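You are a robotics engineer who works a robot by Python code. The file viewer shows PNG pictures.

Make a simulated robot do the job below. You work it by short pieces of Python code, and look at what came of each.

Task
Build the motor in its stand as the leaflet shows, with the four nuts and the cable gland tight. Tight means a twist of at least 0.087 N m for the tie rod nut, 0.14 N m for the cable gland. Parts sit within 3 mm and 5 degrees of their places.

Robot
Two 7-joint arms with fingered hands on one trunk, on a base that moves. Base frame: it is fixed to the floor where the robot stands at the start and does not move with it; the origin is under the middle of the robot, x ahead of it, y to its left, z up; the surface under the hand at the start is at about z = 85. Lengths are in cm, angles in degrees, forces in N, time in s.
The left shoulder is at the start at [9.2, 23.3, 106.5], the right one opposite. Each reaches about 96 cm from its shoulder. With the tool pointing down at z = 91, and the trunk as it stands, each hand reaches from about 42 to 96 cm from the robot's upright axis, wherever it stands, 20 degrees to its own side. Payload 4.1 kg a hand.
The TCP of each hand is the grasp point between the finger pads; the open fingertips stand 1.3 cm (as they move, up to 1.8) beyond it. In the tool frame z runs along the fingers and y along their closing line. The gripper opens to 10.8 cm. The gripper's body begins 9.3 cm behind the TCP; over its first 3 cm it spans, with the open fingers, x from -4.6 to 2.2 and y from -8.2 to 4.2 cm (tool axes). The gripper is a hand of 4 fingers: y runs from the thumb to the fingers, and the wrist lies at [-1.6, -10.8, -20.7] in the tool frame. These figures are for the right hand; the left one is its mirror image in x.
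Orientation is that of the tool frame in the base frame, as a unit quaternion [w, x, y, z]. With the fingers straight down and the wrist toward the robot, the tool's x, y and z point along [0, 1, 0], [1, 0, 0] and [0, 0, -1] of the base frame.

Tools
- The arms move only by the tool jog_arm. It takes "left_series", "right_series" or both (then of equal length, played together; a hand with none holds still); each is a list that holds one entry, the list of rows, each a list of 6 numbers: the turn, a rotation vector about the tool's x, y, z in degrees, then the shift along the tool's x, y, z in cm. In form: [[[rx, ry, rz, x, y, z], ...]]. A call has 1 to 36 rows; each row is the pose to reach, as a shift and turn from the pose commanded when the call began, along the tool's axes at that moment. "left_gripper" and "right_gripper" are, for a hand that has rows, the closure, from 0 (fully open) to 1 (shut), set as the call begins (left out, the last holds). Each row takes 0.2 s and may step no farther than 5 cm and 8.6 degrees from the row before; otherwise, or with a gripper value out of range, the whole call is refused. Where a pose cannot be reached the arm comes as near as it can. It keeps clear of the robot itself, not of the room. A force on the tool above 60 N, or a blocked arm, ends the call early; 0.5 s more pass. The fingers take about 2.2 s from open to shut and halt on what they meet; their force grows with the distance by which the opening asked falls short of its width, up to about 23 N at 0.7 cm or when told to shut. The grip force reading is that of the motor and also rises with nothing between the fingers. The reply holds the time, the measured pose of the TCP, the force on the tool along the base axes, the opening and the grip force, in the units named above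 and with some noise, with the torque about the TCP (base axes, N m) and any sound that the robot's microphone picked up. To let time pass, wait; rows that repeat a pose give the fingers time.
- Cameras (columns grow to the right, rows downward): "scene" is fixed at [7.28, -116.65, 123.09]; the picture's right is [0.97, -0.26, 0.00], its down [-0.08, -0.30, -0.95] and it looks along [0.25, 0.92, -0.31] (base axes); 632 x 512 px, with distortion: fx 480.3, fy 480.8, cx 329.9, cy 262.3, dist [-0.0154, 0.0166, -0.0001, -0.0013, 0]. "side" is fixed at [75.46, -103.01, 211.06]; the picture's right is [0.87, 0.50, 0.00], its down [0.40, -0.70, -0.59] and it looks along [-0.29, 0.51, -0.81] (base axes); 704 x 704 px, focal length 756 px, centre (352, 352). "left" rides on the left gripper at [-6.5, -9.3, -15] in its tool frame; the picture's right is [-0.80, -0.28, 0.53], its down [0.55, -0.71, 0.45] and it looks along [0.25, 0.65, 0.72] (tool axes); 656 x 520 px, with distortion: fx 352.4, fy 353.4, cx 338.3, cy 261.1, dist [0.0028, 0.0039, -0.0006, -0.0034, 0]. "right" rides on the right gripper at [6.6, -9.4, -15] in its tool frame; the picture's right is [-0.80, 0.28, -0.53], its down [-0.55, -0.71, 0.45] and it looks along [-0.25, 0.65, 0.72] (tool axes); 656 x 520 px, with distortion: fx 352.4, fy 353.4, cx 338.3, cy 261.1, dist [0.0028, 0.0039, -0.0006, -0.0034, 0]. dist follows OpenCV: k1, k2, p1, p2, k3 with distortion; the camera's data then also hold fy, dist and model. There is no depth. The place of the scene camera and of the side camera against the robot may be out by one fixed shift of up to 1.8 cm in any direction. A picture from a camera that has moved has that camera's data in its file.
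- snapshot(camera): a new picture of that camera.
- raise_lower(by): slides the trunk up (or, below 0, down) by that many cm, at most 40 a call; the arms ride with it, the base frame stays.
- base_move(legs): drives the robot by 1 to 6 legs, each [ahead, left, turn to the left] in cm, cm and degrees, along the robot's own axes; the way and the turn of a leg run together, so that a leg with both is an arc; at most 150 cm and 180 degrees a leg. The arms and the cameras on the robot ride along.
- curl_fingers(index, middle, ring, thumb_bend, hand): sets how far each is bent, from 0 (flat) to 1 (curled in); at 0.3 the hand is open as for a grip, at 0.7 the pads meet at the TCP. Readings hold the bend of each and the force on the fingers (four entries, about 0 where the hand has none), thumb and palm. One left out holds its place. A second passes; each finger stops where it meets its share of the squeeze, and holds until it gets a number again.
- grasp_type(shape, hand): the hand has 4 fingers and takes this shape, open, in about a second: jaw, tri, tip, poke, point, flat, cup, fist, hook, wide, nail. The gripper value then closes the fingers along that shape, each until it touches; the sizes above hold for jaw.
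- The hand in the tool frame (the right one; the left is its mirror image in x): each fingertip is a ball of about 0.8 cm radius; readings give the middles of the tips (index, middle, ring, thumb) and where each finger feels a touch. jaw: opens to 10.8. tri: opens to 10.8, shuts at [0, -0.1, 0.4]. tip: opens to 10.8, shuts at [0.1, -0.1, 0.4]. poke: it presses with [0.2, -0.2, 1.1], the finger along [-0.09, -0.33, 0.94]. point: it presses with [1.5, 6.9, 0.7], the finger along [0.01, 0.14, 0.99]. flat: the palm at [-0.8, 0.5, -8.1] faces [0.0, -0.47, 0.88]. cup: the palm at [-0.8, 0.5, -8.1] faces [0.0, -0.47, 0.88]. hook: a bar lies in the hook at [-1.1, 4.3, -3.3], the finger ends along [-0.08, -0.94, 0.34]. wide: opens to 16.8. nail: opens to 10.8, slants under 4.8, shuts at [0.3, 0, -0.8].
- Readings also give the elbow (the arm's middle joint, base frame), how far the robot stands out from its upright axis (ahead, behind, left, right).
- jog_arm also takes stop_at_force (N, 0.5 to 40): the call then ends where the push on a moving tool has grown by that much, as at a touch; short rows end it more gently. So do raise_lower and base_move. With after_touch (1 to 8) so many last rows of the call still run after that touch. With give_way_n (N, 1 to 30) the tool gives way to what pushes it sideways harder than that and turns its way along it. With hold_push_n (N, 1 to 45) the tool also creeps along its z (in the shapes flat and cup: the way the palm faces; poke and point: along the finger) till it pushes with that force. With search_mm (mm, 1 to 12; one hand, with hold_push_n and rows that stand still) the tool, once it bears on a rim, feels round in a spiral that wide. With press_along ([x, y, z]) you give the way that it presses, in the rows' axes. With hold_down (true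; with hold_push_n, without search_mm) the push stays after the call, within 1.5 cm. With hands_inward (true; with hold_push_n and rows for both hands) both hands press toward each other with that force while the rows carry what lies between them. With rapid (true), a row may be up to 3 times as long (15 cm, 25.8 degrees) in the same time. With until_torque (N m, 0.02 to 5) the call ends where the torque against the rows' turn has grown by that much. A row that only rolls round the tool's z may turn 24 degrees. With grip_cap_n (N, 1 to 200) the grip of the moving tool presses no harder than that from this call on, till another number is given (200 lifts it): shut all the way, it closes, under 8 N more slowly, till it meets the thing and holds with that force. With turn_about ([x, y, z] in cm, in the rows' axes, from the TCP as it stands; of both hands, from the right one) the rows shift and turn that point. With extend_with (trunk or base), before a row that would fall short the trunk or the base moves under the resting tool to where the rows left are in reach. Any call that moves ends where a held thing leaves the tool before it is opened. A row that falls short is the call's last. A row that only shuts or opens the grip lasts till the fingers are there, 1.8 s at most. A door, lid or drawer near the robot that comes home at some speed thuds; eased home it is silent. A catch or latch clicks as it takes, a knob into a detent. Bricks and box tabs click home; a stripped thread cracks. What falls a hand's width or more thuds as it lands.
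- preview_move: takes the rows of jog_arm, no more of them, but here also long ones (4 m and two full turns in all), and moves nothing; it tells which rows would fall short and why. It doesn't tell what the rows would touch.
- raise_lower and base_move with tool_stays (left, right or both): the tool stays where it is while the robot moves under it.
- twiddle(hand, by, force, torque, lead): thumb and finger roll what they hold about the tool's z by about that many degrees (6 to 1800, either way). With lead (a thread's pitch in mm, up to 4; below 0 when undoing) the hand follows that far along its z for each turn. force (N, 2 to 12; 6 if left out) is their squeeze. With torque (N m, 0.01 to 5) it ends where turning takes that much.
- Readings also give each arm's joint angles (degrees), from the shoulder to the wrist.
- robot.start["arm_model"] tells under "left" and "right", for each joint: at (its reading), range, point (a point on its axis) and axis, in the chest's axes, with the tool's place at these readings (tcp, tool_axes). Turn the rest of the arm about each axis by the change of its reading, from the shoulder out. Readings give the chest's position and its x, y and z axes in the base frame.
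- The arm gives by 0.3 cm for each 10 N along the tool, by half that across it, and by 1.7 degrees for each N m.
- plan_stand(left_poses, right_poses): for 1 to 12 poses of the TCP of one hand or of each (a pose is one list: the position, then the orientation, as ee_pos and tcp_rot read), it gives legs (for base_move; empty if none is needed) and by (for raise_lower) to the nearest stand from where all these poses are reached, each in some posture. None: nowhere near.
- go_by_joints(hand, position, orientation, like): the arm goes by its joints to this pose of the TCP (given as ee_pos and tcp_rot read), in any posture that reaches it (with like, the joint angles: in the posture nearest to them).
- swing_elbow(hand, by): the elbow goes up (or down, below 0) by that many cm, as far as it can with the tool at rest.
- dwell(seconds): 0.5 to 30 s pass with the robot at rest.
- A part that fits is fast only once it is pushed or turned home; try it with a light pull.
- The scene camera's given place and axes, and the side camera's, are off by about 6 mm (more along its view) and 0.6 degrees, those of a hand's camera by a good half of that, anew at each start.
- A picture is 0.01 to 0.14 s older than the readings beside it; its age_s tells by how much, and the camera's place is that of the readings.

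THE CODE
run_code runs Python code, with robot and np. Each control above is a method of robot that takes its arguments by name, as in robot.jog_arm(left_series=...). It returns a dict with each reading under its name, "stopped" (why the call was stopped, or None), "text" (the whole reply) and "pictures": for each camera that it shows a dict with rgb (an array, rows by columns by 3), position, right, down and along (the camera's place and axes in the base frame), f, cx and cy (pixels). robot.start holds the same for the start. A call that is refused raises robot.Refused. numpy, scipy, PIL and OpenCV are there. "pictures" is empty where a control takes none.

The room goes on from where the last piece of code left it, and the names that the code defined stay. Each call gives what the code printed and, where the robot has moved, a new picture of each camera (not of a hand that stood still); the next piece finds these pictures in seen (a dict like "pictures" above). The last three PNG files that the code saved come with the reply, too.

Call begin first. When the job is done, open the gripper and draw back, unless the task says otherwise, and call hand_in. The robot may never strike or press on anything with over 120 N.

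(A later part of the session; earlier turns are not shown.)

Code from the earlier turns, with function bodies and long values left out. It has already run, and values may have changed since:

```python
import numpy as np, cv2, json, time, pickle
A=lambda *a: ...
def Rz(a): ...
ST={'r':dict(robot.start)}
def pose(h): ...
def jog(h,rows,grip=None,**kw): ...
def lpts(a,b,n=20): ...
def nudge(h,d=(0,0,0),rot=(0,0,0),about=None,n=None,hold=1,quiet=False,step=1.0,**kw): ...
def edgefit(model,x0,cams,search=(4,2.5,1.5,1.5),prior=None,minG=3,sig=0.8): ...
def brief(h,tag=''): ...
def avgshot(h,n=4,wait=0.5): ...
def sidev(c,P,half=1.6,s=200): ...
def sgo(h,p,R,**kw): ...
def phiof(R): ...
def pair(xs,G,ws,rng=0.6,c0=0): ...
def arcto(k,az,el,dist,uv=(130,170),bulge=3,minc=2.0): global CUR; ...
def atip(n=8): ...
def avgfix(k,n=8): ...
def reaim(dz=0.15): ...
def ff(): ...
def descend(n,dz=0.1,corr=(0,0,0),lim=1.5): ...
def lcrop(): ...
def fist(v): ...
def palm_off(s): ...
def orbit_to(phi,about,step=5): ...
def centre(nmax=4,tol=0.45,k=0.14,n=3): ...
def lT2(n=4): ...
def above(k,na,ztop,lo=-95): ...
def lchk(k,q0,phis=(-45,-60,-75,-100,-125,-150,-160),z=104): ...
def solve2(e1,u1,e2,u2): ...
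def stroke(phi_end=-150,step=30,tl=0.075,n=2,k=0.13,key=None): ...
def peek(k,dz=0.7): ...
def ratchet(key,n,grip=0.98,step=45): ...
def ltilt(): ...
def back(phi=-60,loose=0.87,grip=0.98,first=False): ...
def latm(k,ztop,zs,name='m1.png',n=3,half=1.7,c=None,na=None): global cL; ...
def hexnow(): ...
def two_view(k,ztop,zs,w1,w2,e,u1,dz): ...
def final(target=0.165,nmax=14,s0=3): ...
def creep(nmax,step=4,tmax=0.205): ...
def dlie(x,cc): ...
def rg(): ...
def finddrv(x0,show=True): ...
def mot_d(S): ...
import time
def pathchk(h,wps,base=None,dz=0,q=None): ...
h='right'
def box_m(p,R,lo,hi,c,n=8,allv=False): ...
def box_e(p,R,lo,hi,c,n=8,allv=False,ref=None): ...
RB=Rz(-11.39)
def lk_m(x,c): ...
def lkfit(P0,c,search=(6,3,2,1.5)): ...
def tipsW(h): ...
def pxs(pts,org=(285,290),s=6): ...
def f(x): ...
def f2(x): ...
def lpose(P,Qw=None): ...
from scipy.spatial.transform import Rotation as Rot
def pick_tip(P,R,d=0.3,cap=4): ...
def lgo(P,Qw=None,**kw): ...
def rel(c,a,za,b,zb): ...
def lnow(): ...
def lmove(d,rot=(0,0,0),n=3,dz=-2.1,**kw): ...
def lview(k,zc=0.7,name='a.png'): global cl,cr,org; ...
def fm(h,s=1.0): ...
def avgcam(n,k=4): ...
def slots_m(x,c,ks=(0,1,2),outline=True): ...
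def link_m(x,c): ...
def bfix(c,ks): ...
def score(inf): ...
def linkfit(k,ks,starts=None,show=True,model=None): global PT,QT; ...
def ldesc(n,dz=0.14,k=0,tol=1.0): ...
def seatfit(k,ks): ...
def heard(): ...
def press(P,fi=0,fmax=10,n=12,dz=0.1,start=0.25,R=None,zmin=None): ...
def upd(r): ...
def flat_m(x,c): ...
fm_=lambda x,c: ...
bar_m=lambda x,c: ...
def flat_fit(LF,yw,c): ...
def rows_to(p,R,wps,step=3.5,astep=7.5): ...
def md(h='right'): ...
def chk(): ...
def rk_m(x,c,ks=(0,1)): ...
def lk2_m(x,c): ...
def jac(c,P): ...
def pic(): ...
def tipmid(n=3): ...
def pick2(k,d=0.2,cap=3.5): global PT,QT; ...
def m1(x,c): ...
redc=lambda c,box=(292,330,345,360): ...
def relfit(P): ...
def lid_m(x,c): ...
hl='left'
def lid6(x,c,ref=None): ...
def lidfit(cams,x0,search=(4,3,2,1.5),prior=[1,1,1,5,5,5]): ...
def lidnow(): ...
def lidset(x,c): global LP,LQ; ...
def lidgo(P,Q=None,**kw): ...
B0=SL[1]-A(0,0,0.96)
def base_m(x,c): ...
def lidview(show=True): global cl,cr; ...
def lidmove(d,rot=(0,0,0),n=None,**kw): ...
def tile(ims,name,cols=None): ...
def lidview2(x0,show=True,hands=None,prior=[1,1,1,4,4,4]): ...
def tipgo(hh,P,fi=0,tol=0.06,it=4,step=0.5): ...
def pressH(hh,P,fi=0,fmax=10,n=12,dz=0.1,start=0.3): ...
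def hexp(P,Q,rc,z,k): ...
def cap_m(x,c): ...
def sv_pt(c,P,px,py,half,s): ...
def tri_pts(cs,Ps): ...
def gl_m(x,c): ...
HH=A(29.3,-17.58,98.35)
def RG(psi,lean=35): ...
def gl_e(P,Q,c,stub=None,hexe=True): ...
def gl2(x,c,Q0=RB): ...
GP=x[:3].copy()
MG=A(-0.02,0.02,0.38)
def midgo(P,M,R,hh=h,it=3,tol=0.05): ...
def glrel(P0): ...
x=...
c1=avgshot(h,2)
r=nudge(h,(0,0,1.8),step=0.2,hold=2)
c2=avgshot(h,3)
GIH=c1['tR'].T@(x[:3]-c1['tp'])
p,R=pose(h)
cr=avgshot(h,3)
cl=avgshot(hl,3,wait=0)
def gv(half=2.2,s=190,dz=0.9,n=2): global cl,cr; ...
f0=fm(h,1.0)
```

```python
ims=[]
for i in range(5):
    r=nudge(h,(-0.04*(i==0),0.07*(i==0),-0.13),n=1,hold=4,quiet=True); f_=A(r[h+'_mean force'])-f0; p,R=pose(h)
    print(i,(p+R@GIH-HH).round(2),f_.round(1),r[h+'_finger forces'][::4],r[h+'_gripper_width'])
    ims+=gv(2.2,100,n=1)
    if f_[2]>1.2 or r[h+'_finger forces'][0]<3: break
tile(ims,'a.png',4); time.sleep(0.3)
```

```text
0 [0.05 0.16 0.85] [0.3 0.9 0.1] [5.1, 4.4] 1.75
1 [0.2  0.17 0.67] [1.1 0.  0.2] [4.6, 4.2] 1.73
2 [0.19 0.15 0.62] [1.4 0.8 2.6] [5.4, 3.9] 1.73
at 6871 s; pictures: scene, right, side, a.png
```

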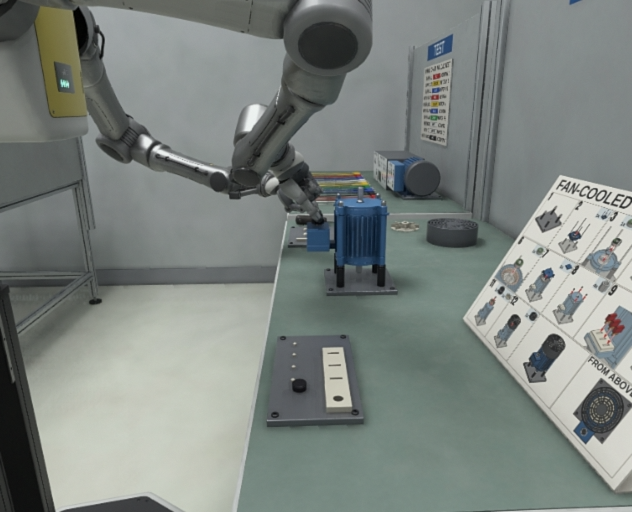

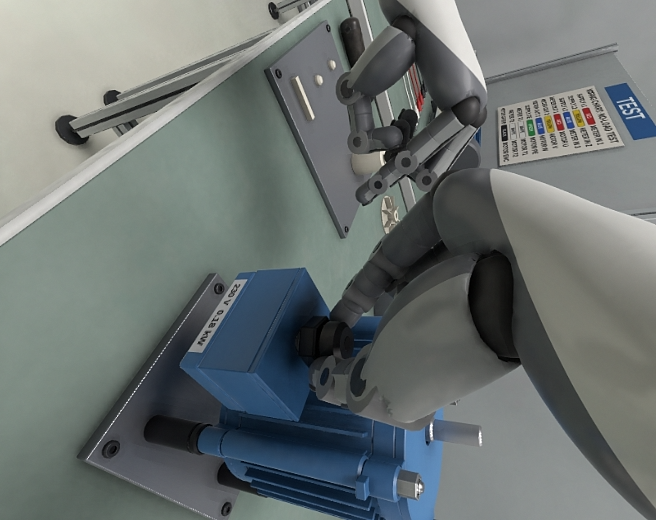

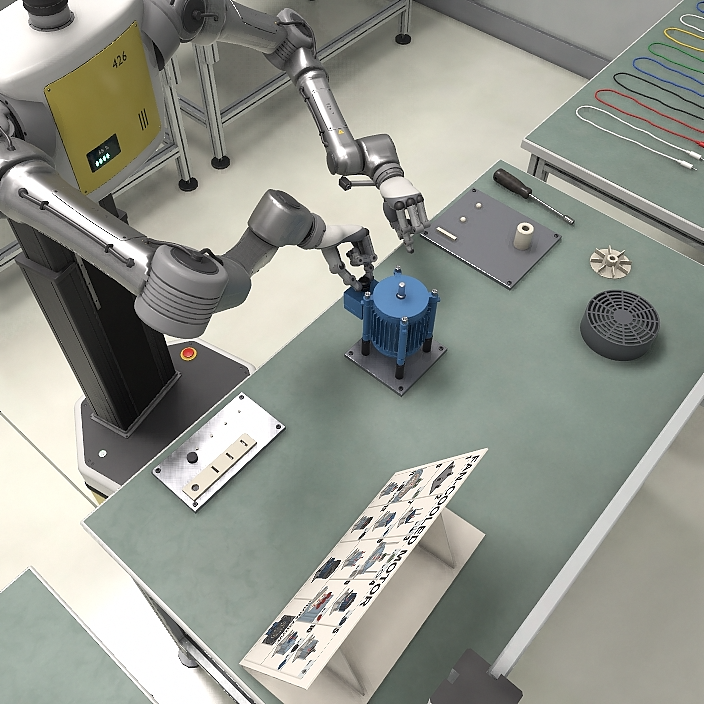

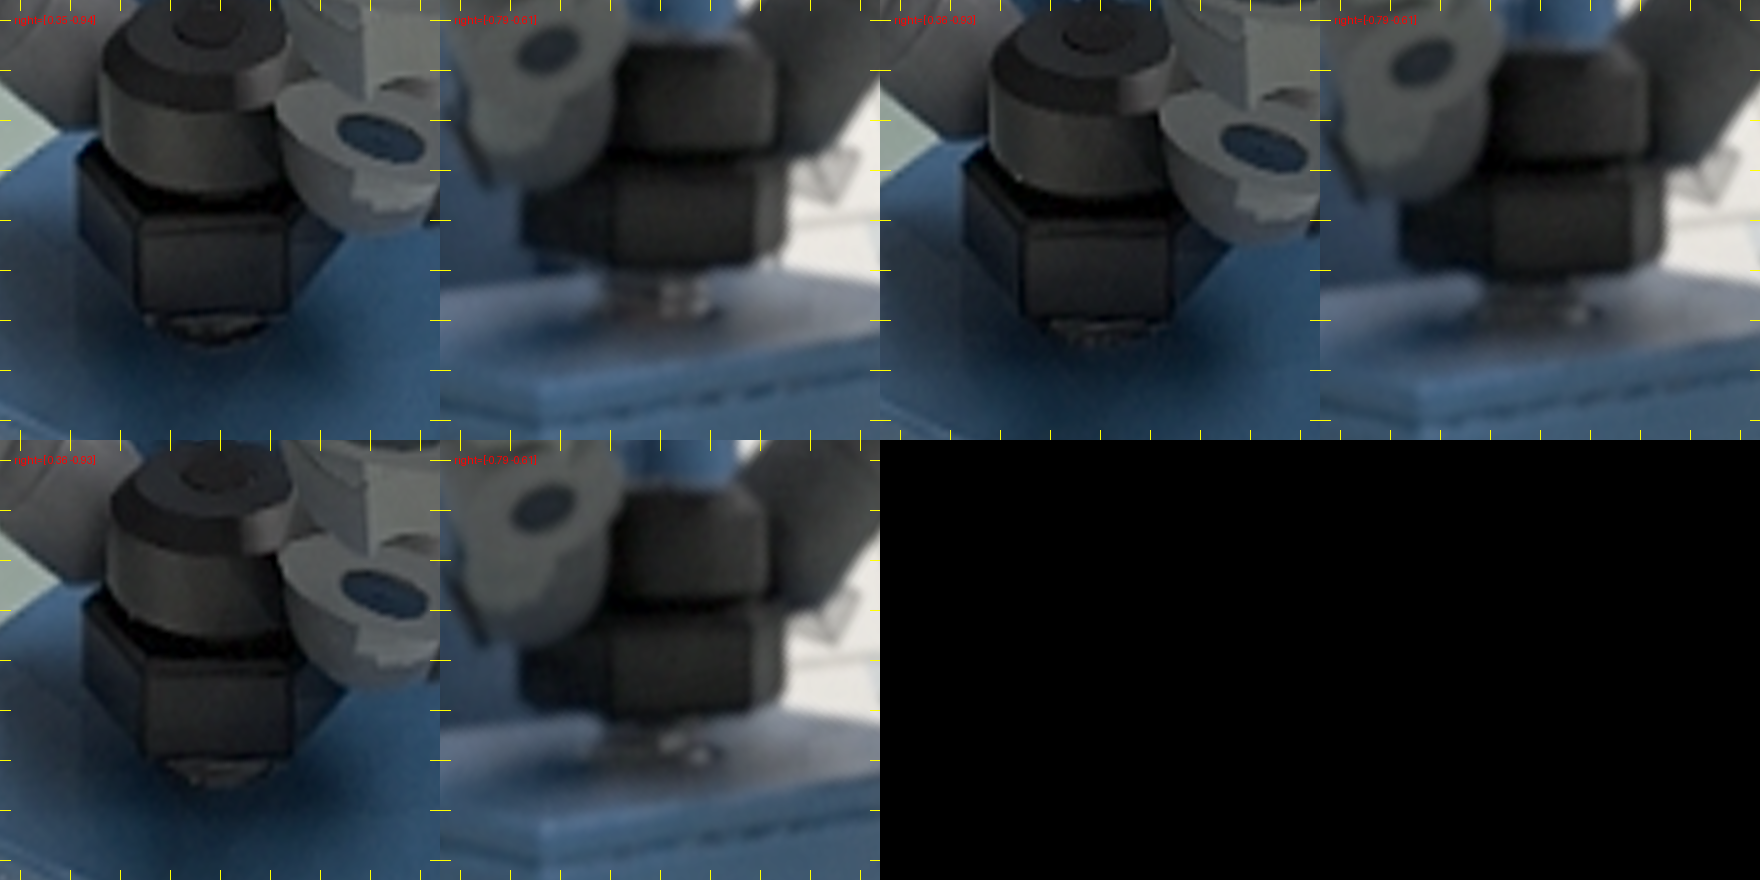

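```python
def psi():
    R=pose(h)[1]; y=R[:,1]; return (np.degrees(np.arctan2(y[1],y[0]))-78.61+180)%360-180
def gturn(deg,dz=0,st=6,hold=4,pr=True,M=None,**kw):
    p,R=pose(h); r=nudge(h,(0,0,dz),(0,0,deg),about=p+R@(GIH if M is None else M),n=int(np.ceil(abs(deg)/st)),hold=hold,quiet=True,**kw); p,R=pose(h)
    if pr: print('psi %.0f'%psi(),(p+R@GIH-HH).round(2),'F',(A(r[h+'_mean force'])-f0).round(1) if hold>1 else r[h+'_wrist_force'],'T',r[h+'_torque'],r[h+'_finger forces'][::4],'w',r[h+'_gripper_width'],r['stopped'])
    return r
ims=[]
for dg in (15,15,-27,-28):
    gturn(dg,st=4); ims+=gv(2.2,100,n=1)
    if ST['r'][h+'_finger forces'][0]<2: break
tile(ims,'a.png',4); time.sleep(0.3)
```

```text
psi 15 [0.18 0.21 0.65] F [0.1 0.2 1.4] T [0.02, 0.0, -0.03] [4.4, 4.3] w 1.77 None
psi 30 [0.17 0.1  0.58] F [-3.  -0.2  0.1] T [0.05, 0.03, 0.0] [5.7, 4.8] w 1.87 None
psi 3 [0.08 0.14 0.58] F [-2.3  1.9  1.7] T [0.03, -0.01, 0.06] [6.7, 4.4] w 1.89 None
psi -25 [0.16 0.17 0.51] F [-2.7  2.8 -0.5] T [0.04, 0.0, 0.05] [5.9, 4.6] w 1.94 None
at 6883 s; pictures: scene, right, side, a.png
```

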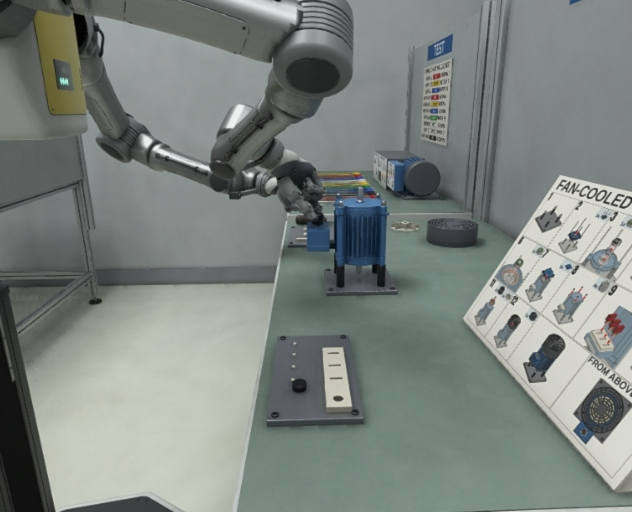

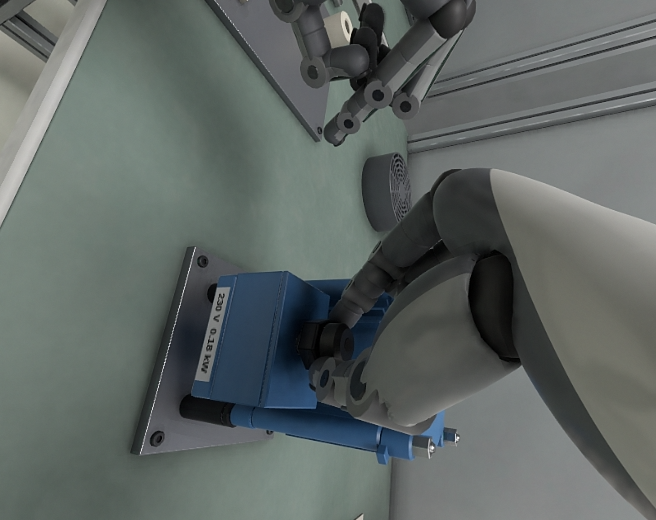

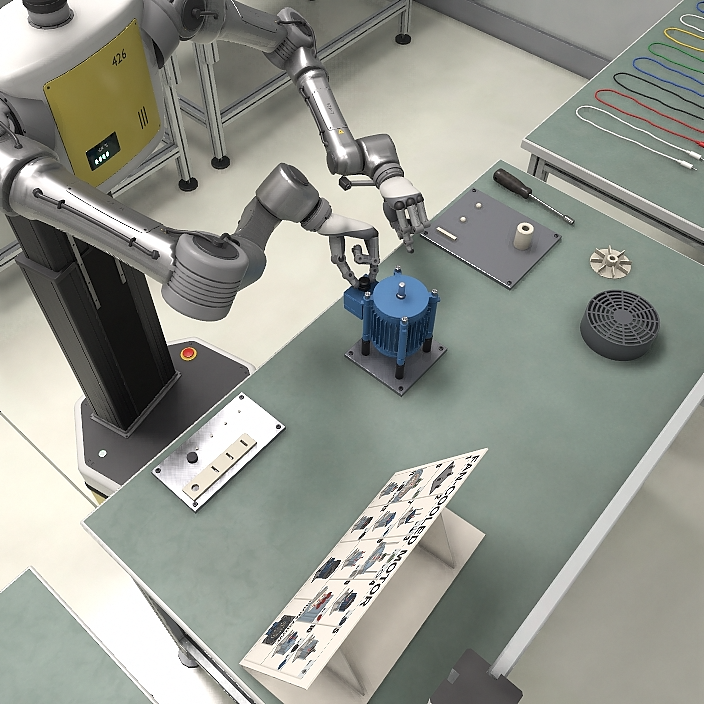

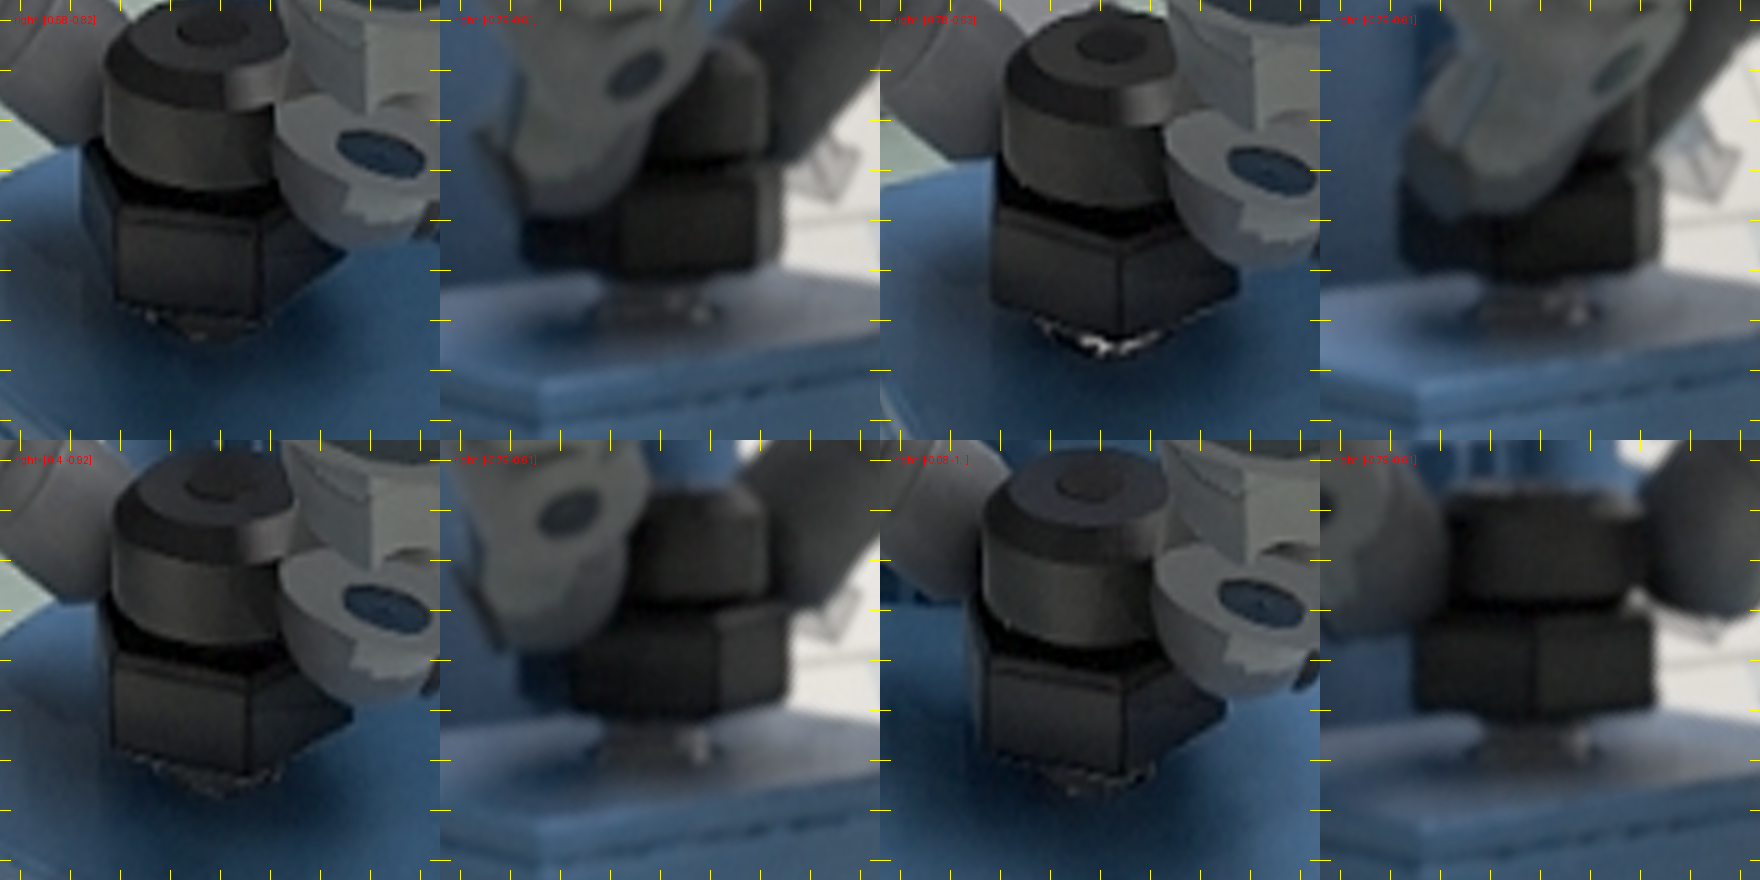

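```python
AX=HH+A(0.1,0.2,0)
def gtop(c,show=False):
    im=np.asarray(sidev(c,HH+A(0,0,1.5),2.2,100)).astype(float); col=im[:,190:250,2].mean(1)
    col=np.convolve(col,np.ones(9)/9,'same'); g=col[:-8]-col[8:]; g[:40]=0; g[200:]=0; k=g.argmax(); w=np.maximum(g[k-10:k+11]-g[k]*.5,0)
    return 1.5+2.2-((np.arange(k-10,k+11)*w).sum()/w.sum()+4)/100
def tq(n=4,hh=h):
    T=[];Fm=[]
    for i in range(n): r=upd(robot.dwell(seconds=0.5)); T.append(r[hh+'_torque']); Fm.append(r[hh+'_mean force'])
    return np.mean(T,0),np.mean(Fm,0)
def garc(ps,zc,st=8,lean=35):
    """open hand swings to psi=ps with the pinch middle on the gland's axis at height zc"""
    p,R=pose(h); p0=psi(); n=max(1,int(np.ceil(abs(ps-p0)/st))); m0=p+R@MG; m1=A(AX[0],AX[1],zc); rows=[]
    for k in range(1,n+1):
        Rk=RG(p0+(ps-p0)*k/n,lean); pk=m0+(m1-m0)*k/n-Rk@MG
        rows.append(list(np.degrees(Rot.from_matrix(R.T@Rk).as_rotvec()))+list(R.T@(pk-p)))
    return jog(h,rows+[rows[-1]])
def gstroke(zc,cap=8,a0=35,deg=60,dz=-0.02,op=0.7):
    jog(h,[[0]*6]*2,grip=op); garc(a0,zc)
    r=jog(h,[[0]*6]*5,grip=1.0,grip_cap_n=cap); Fa=A(r[h+'_mean force'])-f0; w0=r[h+'_gripper_width']; ffa=r[h+'_finger forces'][::4]
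    p,R=pose(h); m=p+R@MG-HH
    if np.linalg.norm(Fa)>12 or w0<1.3: print('bad grip',Fa,w0,ffa); return False
    r=gturn(-deg,dz,st=6,hold=3,pr=False,M=MG); Fb=A(r[h+'_mean force'])-f0
    cl=avgshot(hl,1,wait=0); ht=gtop(cl)
    print('m',m.round(2),'Fa',Fa.round(1),ffa,w0,'| Fb',Fb.round(1),r[h+'_finger forces'][::4],r[h+'_gripper_width'],'Tz',r[h+'_torque'][2],'top %.3f'%ht,r['stopped'])
    return dict(Fa=Fa,Fb=Fb,T=r[h+'_torque'][2],top=ht,cl=cl)
print(gtop(cl)); p,R=pose(h); print(p+R@MG-HH)
ZC=HH[2]+1.98; ims=[]
for i in range(6):
    o=gstroke(ZC-0.017*i)
    if not o: break
    ims.append(sidev(o['cl'],HH+A(0,0,1.2),2.2,100))
    if o['T']>0.11: break
tile(ims+gv(2.2,100,n=1),'a.png',4); time.sleep(0.3)
```

```text
2.57968774538468
[0.16 0.22 1.88]
m [0.05 0.18 2.04] Fa [-1.3  1.5  0.4] [9.6, 7.1] 1.4 | Fb [1.  3.1 0.1] [10.2, 6.1] 1.51 Tz 0.04 top 3.243 None
m [0.27 0.1  1.93] Fa [-0.7  1.5  0.1] [8.1, 6.3] 1.83 | Fb [1.2 0.4 0.4] [7.2, 6.2] 1.93 Tz 0.02 top 3.249 None
m [-0.16  0.12  1.95] Fa [-0.5  1.1  0.2] [8.3, 6.7] 1.7 | Fb [-0.1  2.   0.3] [8.8, 6.8] 1.75 Tz 0.03 top 3.246 None
m [0.07 0.11 1.92] Fa [-1.1  1.3  0.4] [8.9, 6.4] 1.66 | Fb [0.6 0.9 1.3] [8.2, 7.4] 1.71 Tz 0.02 top 3.244 None
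m [0.13 0.3  1.74] Fa [-0.3  1.2  0.1] [7.8, 6.4] 1.83 | Fb [1.8 1.3 0.1] [8.6, 6.2] 1.84 Tz 0.06 top 3.246 None
m [0.13 0.13 1.88] Fa [-1.1  0.4  0. ] [7.3, 6.0] 1.94 | Fb [0.8 1.6 0.6] [7.2, 5.2] 1.85 Tz 0.03 top 3.248 None
at 6939 s; pictures: scene, side, a.png
```

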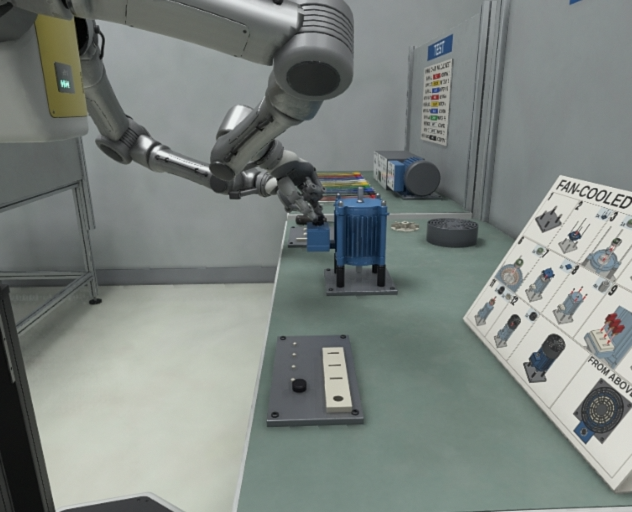

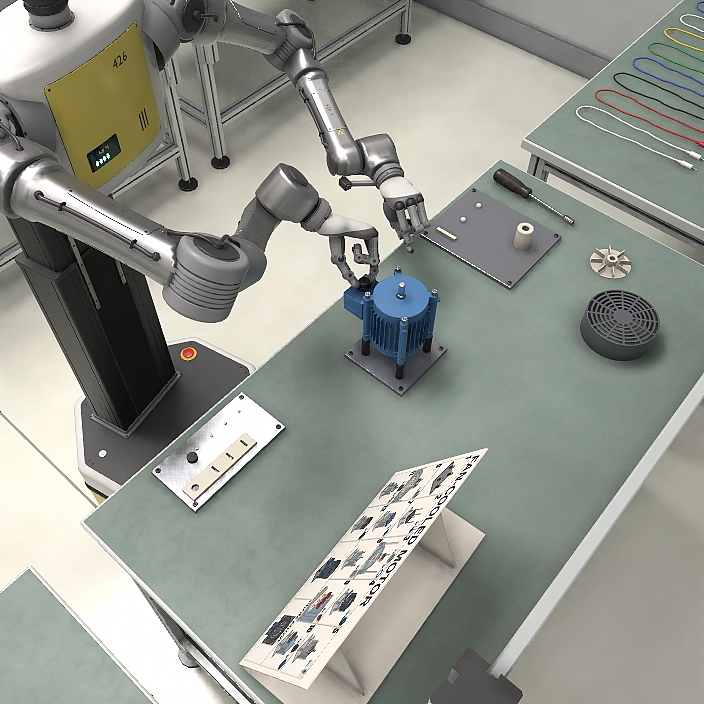

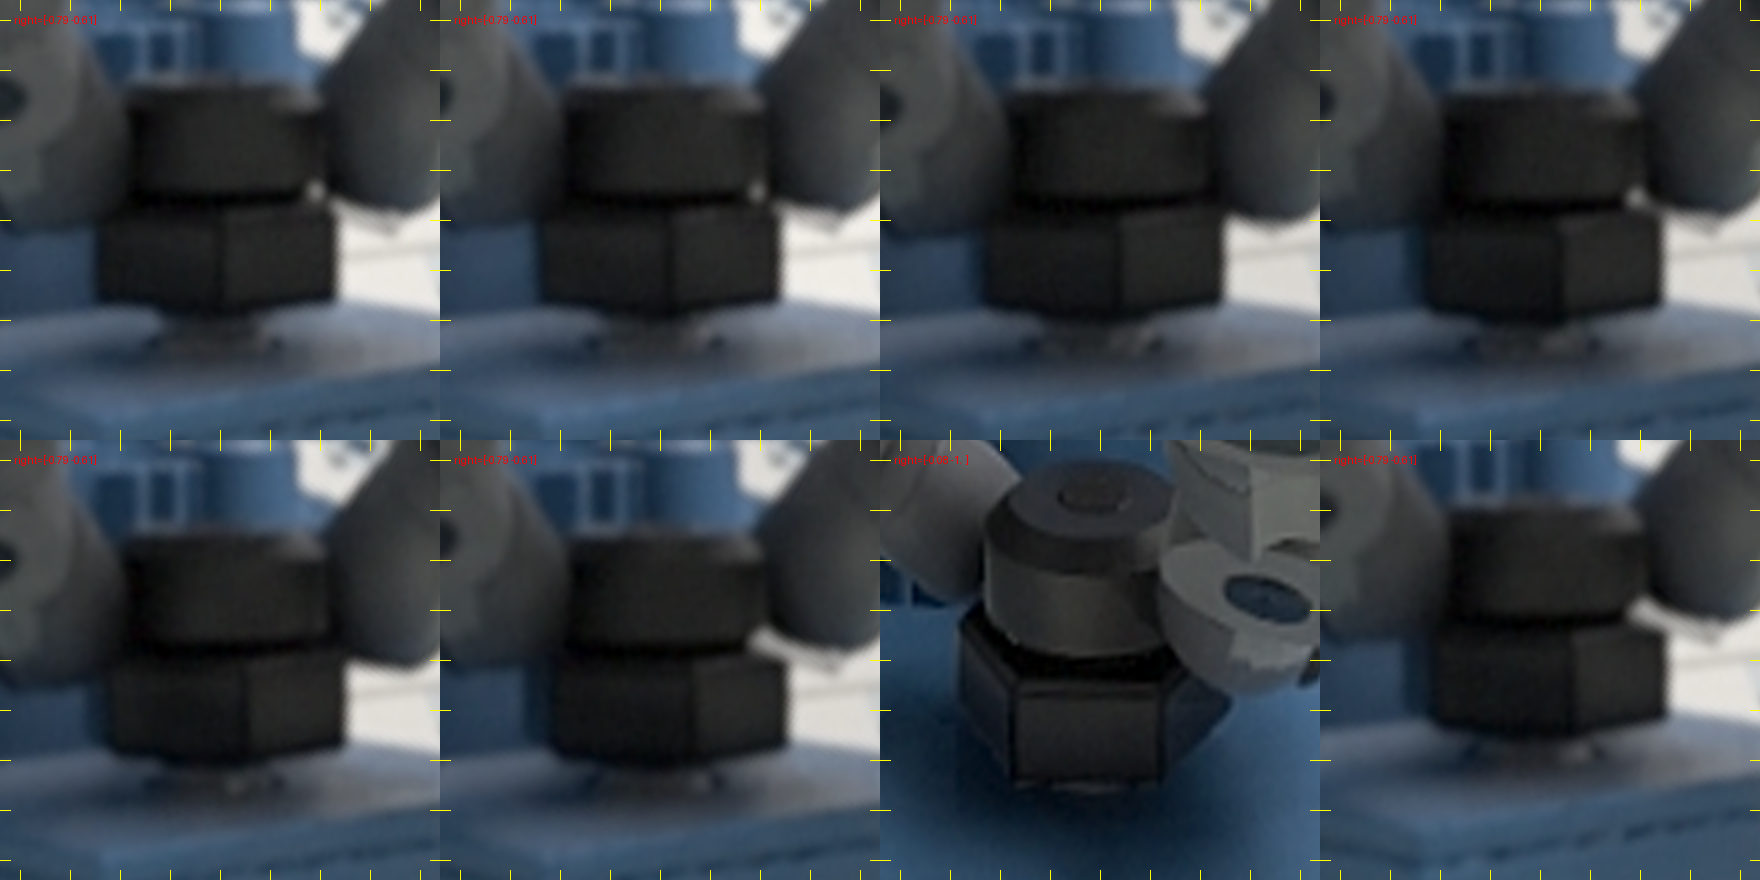

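```python
def gtop(c,show=False):
    im=np.asarray(sidev(c,HH+A(0,0,1.2),2.2,100)).astype(float); col=im[:,235:285,2].mean(1)
    col=np.convolve(col,np.ones(9)/9,'same'); g=col[:-8]-col[8:]; g[:60]=0; g[160:]=0; k=g.argmax(); w=np.maximum(g[k-10:k+11]-g[k]*.5,0)
    return 1.2+2.2-((np.arange(k-10,k+11)*w).sum()/w.sum()+4)/100
t0=gtop(cl); print(t0); ZOFF=1.80-t0; ims=[]; last=t0
for i in range(12):
    o=gstroke(HH[2]+ZOFF+last-0.01,dz=-0.025)
    if not o: break
    ims.append(sidev(o['cl'],HH+A(0,0,1.2),2.2,68)); last=min(last,max(o['top'],last-0.04))
    if o['T']>0.085: break
tile(ims,'a.png',6); time.sleep(0.3)
```

```text
2.443463916788791
m [0.07 0.3  1.69] Fa [-0.4  0.6  0.3] [7.3, 6.3] 1.82 | Fb [1.4 1.5 0.3] [8.1, 5.9] 1.75 Tz 0.02 top 2.422 None
m [0.15 0.13 1.83] Fa [-0.  -0.7 -0.1] [6.1, 7.5] 1.87 | Fb [-2.1 -1.3  0.5] [5.8, 7.8] 1.86 Tz 0.0 top 2.403 None
m [0.12 0.38 1.8 ] Fa [-0.4  1.   0.2] [8.0, 6.4] 1.83 | Fb [3.1 0.1 1.1] [8.0, 5.9] 1.69 Tz 0.02 top 2.367 None
m [0.06 0.19 1.79] Fa [-0.2  0.9  0.2] [8.1, 6.8] 1.75 | Fb [ 1.4  2.2 -0. ] [9.5, 6.1] 1.73 Tz 0.01 top 2.342 None
m [0.08 0.28 1.66] Fa [-0.3  0.7  0.2] [7.1, 6.5] 1.84 | Fb [0.3 0.8 0.3] [3.3, 2.5] 1.78 Tz -0.01 top 2.318 None
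m [0.08 0.33 1.6 ] Fa [-0.2  0.2  0.2] [6.9, 7.4] 1.73 | Fb [2.  0.8 1.4] [8.1, 6.1] 1.64 Tz 0.01 top 2.299 None
m [0.01 0.2  1.64] Fa [0.1 0.5 0.3] [7.1, 6.7] 1.8 | Fb [ 2.5 -0.2  2.8] [8.2, 6.6] 1.79 Tz 0.04 top 2.278 None
m [0.15 0.09 1.66] Fa [-0.6  0.8  0.1] [8.2, 6.3] 1.82 | Fb [0.9 1.  0.6] [8.6, 6.5] 1.78 Tz 0.05 top 2.250 None
m [0.13 0.22 1.47] Fa [-0.3  0.5  0.6] [3.4, 2.5] 2.23 | Fb [0.1 1.7 3. ] [9.3, 5.9] 2.09 Tz 0.03 top 2.209 None
m [0.02 0.03 1.66] Fa [0.1 0.8 0.3] [7.5, 6.1] 1.99 | Fb [-0.4  3.5  0.3] [8.3, 5.1] 1.83 Tz 0.05 top 2.200 None
m [0.05 0.21 1.58] Fa [-0.9  1.5  0.3] [9.2, 6.3] 1.61 | Fb [0.8 3.7 1.9] [10.5, 6.2] 1.61 Tz 0.02 top 2.168 None
m [0.13 0.19 1.56] Fa [-0.4  1.1  1.3] [8.4, 6.7] 1.89 | Fb [-0.1  2.2  3.2] [9.7, 5.9] 1.95 Tz 0.12 top 2.147 None
at 7050 s; pictures: scene, right, side, a.png
```

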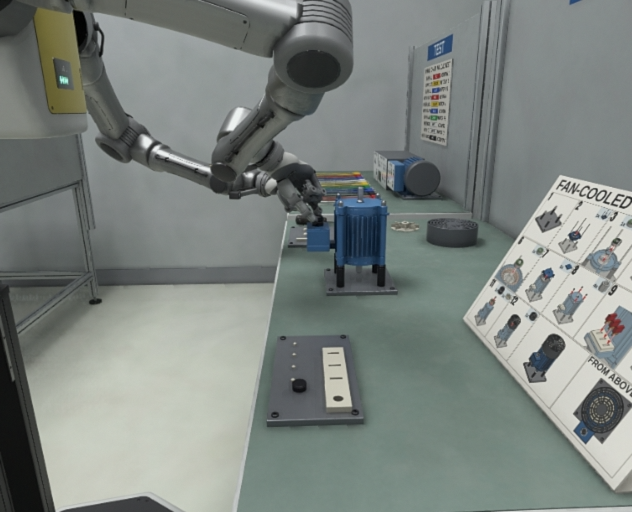

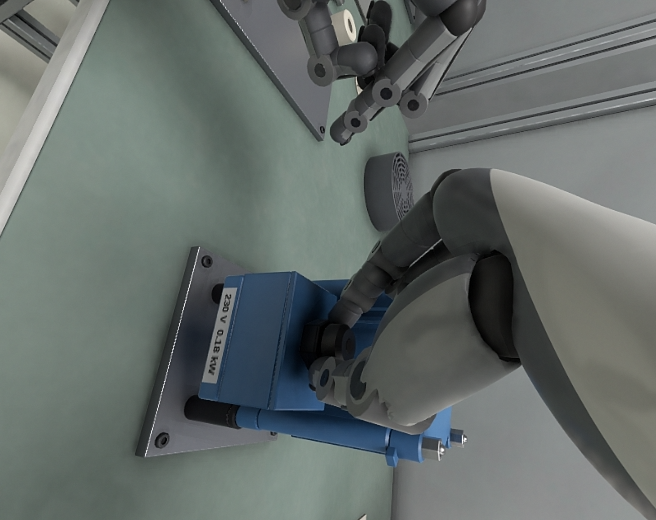

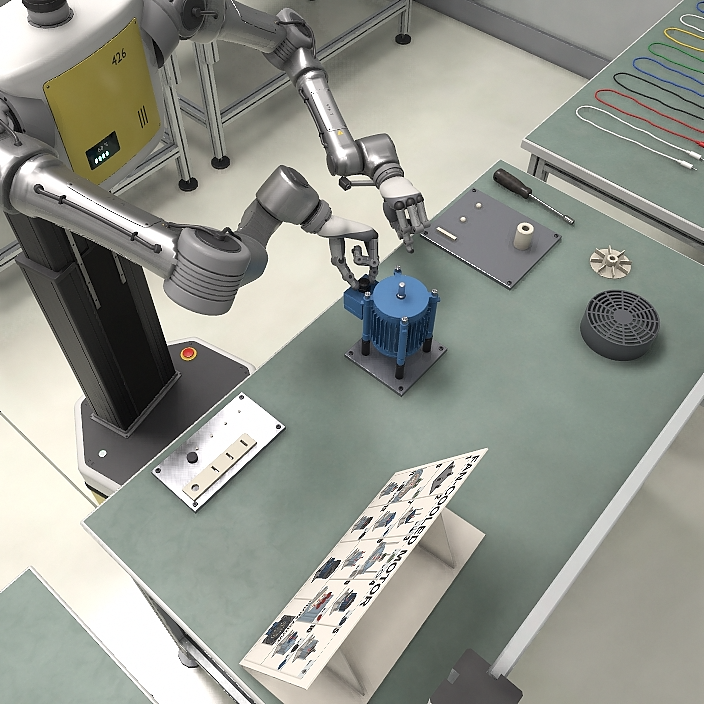

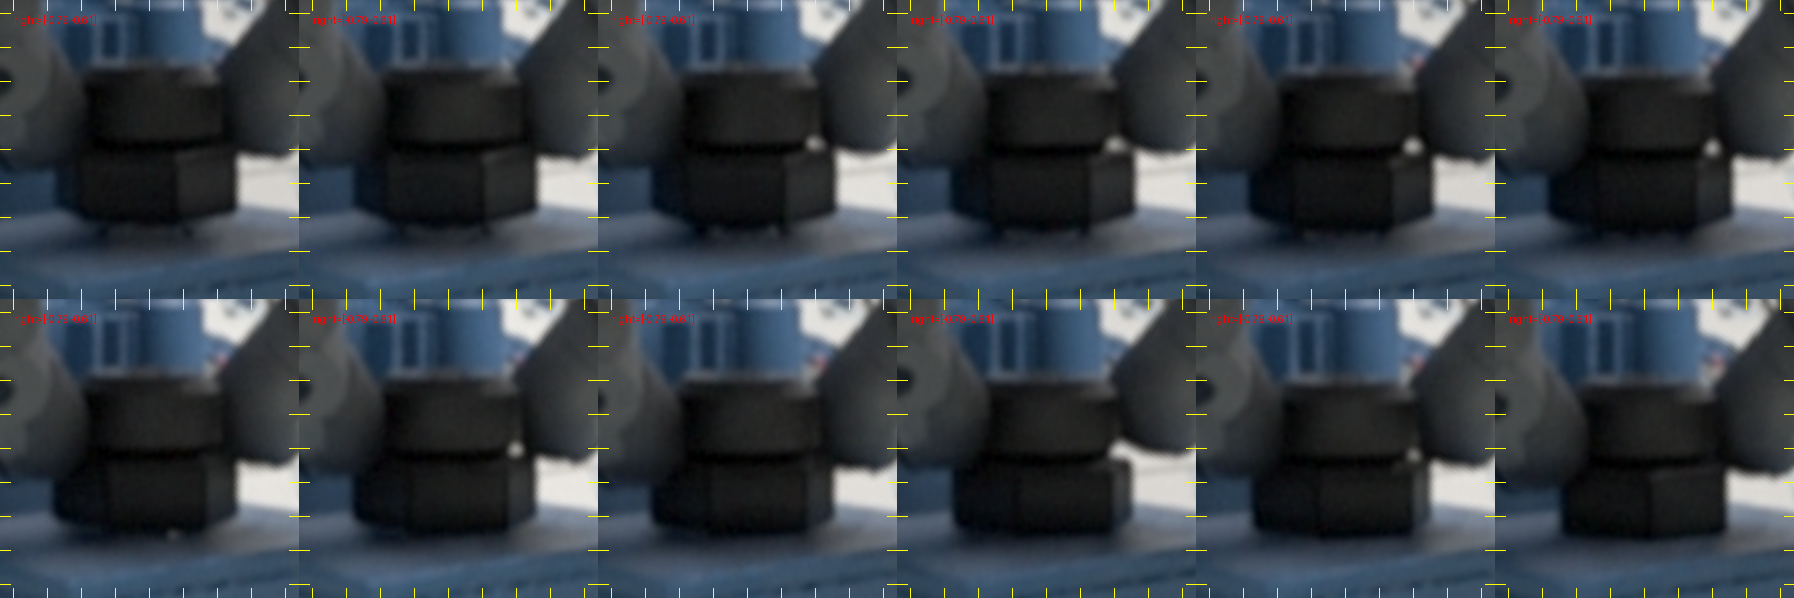

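```python
def hexang(c):
    best=None
    for a in range(0,60,10):
        def m(x,c,a=a):
            P=A(x[:3]); Q=RB@Rz(x[3]); v=(c['position']-HH)@RB; az=np.degrees(np.arctan2(v[1],v[0])); L=[]
            for k in range(6):
                if np.cos(np.radians(60*k+30+a-az))>0.3:
                    for z in (0,): L.append(lpts(hexp(P,Q,1.43,z,k)*.9+.1*hexp(P,Q,1.43,z,k+1),hexp(P,Q,1.43,z,k)*.1+.9*hexp(P,Q,1.43,z,k+1),8))
                if np.cos(np.radians(60*k+a-az))>0.3: L.append(lpts(hexp(P,Q,1.43,0.1,k),hexp(P,Q,1.43,0.65,k),6))
            return L
        pass
jog(h,[[0]*6]*2,grip=0.7); garc(35,HH[2]+1.6)
T0,F0_=tq(6); print('bias',T0.round(3),F0_.round(2))
r=jog(h,[[0]*6]*6,grip=1.0,grip_cap_n=16); brief(h)
def taxis(n=4):
    T,Fm=tq(n); T=T-T0; Fm=Fm-F0_; p,R=pose(h); a=(p-A(AX[0],AX[1],p[2]))/100
    return T[2]+a[0]*Fm[1]-a[1]*Fm[0],Fm,T
print(taxis()); ims=gv(2.2,75,n=1)
for i in range(6):
    gturn(-7,0,st=3.5,hold=2,pr=False,M=MG); ta,Fm,T=taxis(); r=ST['r']
    print('psi %.0f'%psi(),'Taxis %.3f'%ta,'F',Fm.round(1),'T',T.round(2),r[h+'_finger forces'][::4],r[h+'_gripper_width']); ims+=gv(2.2,75,n=1)
    if ta>0.23 or np.linalg.norm(Fm)>12: break
tile(ims,'a.png',6); time.sleep(0.3)
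```

```text
bias [ 0.   -0.02 -0.01] [ 0.05  0.04 -0.11]
[r] t=7061 p=[ 29.17 -17.39 100.12] yaw=113.3 tilt=35.3 F=[2.  0.6 0.8] T=[ 0.03 -0.01 -0.07] w=1.81 g=16.3 ff=[14.0, 0.1, 0.0, 0.1, 13.6, 0.0]  
(np.float64(-0.009234249999999987), array([1.06, 0.8 , 0.22]), array([ 0.02,  0.03, -0.01]))
psi 28 Taxis 0.089 F [3.  3.3 0.2] T [-0.01  0.02  0.1 ] [15.0, 12.9] 1.78
psi 21 Taxis 0.118 F [2.  1.8 0. ] T [-0.01  0.01  0.13] [15.3, 13.0] 1.73
psi 14 Taxis 0.164 F [-0.1  2.5  0.1] T [0.01 0.02 0.17] [16.8, 12.8] 1.73
psi 7 Taxis 0.095 F [-1.9  2.   0. ] T [0.02 0.03 0.1 ] [16.2, 12.3] 1.67
psi 0 Taxis 0.135 F [-2.5  2.9 -0. ] T [0.01 0.03 0.14] [16.5, 12.2] 1.69
   HEARD pop 7084.4
psi -7 Taxis -0.023 F [-1.   1.7  2.9] T [ 0.06 -0.01 -0.02] [13.1, 12.6] 1.65
at 7087 s; pictures: scene, right, side, a.png
```

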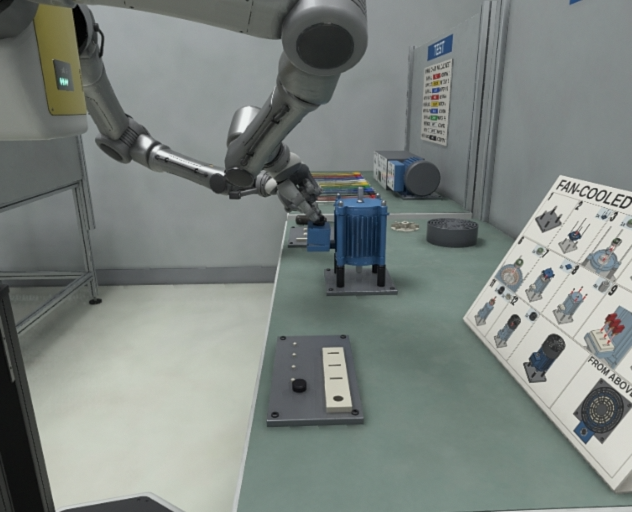

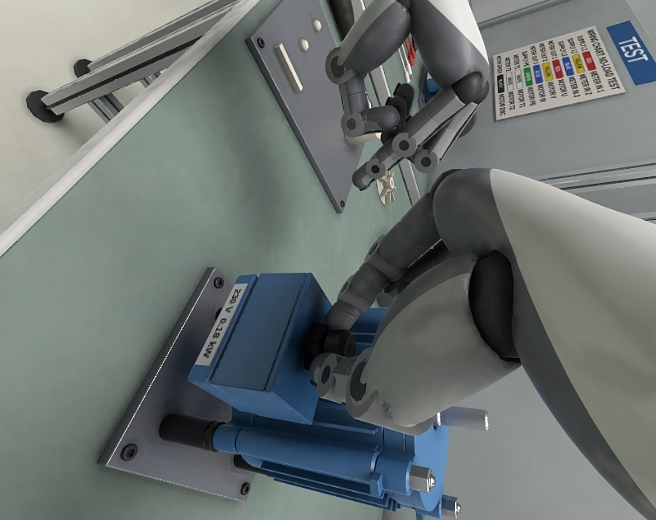

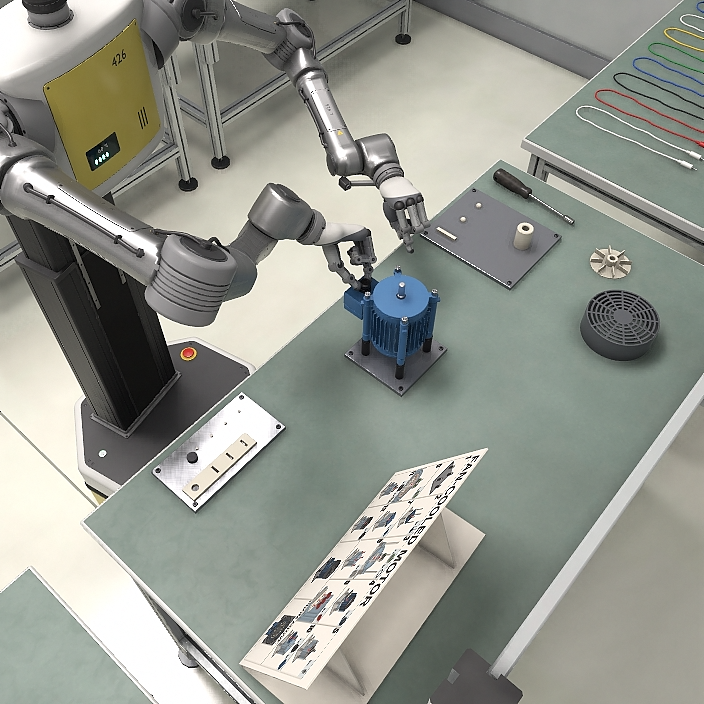

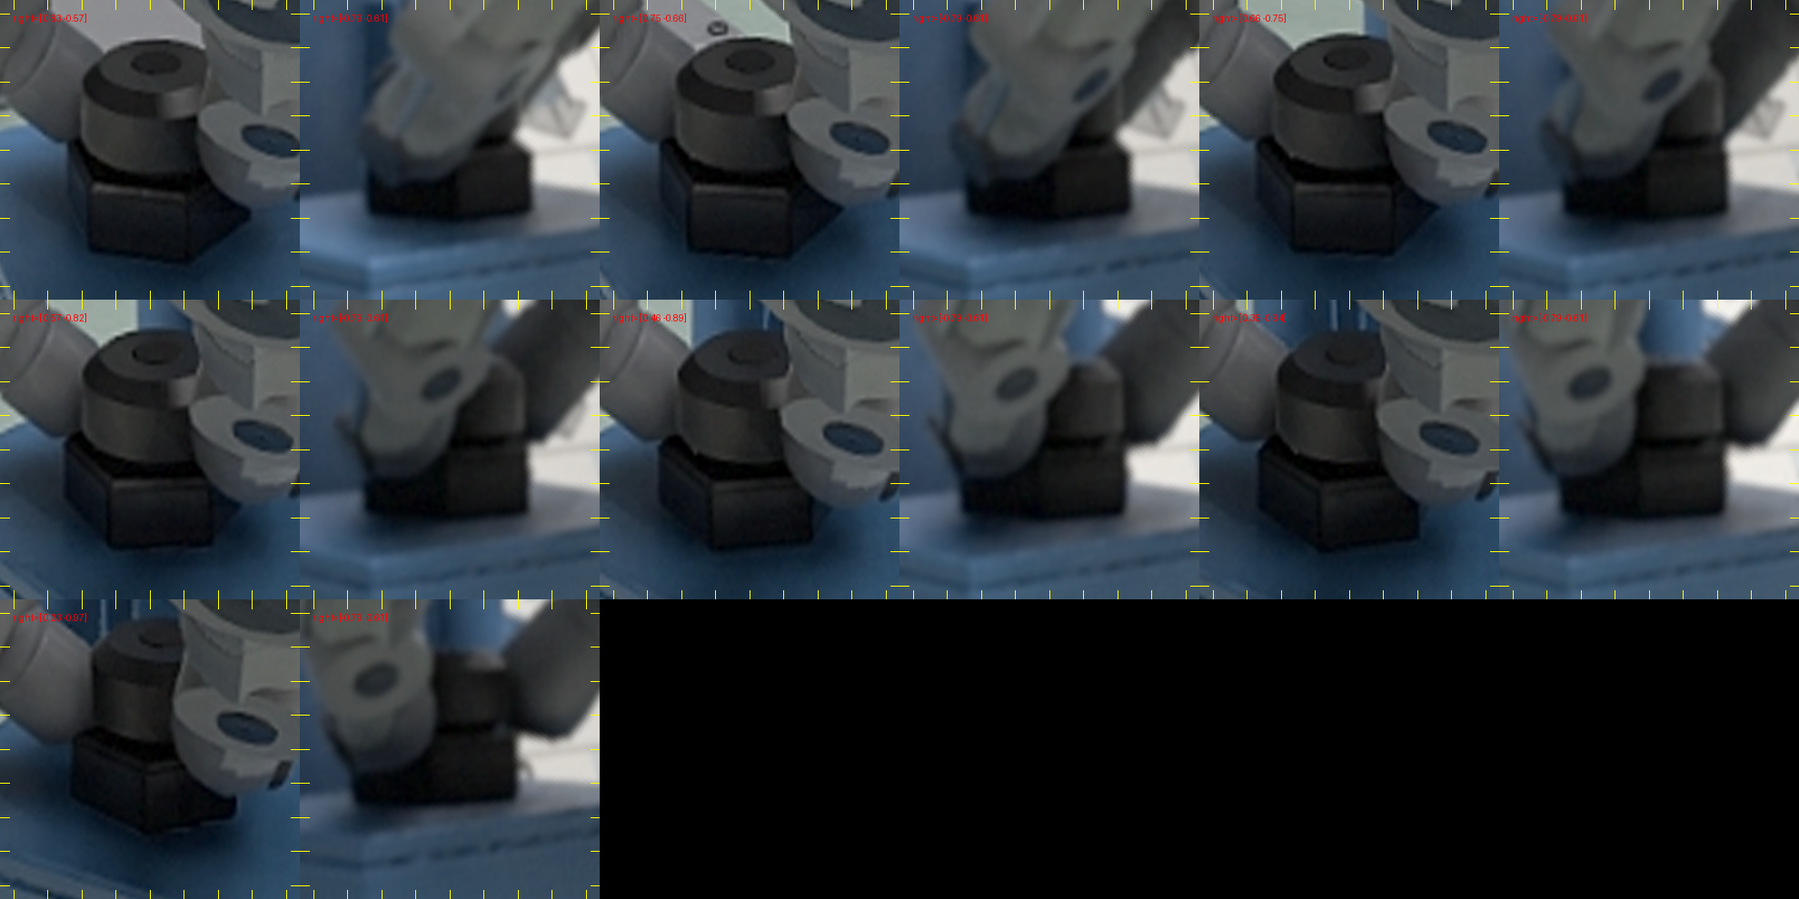

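```python
cr=avgshot(h,2); cl=avgshot(hl,2,wait=0); ims=[sidev(cr,B0+A(0,0,2.5),5,60),sidev(cl,B0+A(0,0,2.5),5,60)]
jog(h,[[0]*6]*4,grip=0.62,grip_cap_n=8); brief(h)
cr=avgshot(h,2); cl=avgshot(hl,2,wait=0); ims+=[sidev(cr,B0+A(0,0,2.5),5,60),sidev(cl,B0+A(0,0,2.5),5,60)]
tile(ims,'a.png',2); time.sleep(0.3)
```

```text
[r] t=7090 p=[ 29.12 -17.15 100.16] yaw=71.7 tilt=35.0 F=[-0.4  0.3  0.9] T=[ 0.01  0.05 -0.03] w=4.03 g=0.0 ff=[0.0, 0.1, 0.0, 0.0, 0.1, 0.0]
at 7091 s; pictures: scene, right, side, a.png
```

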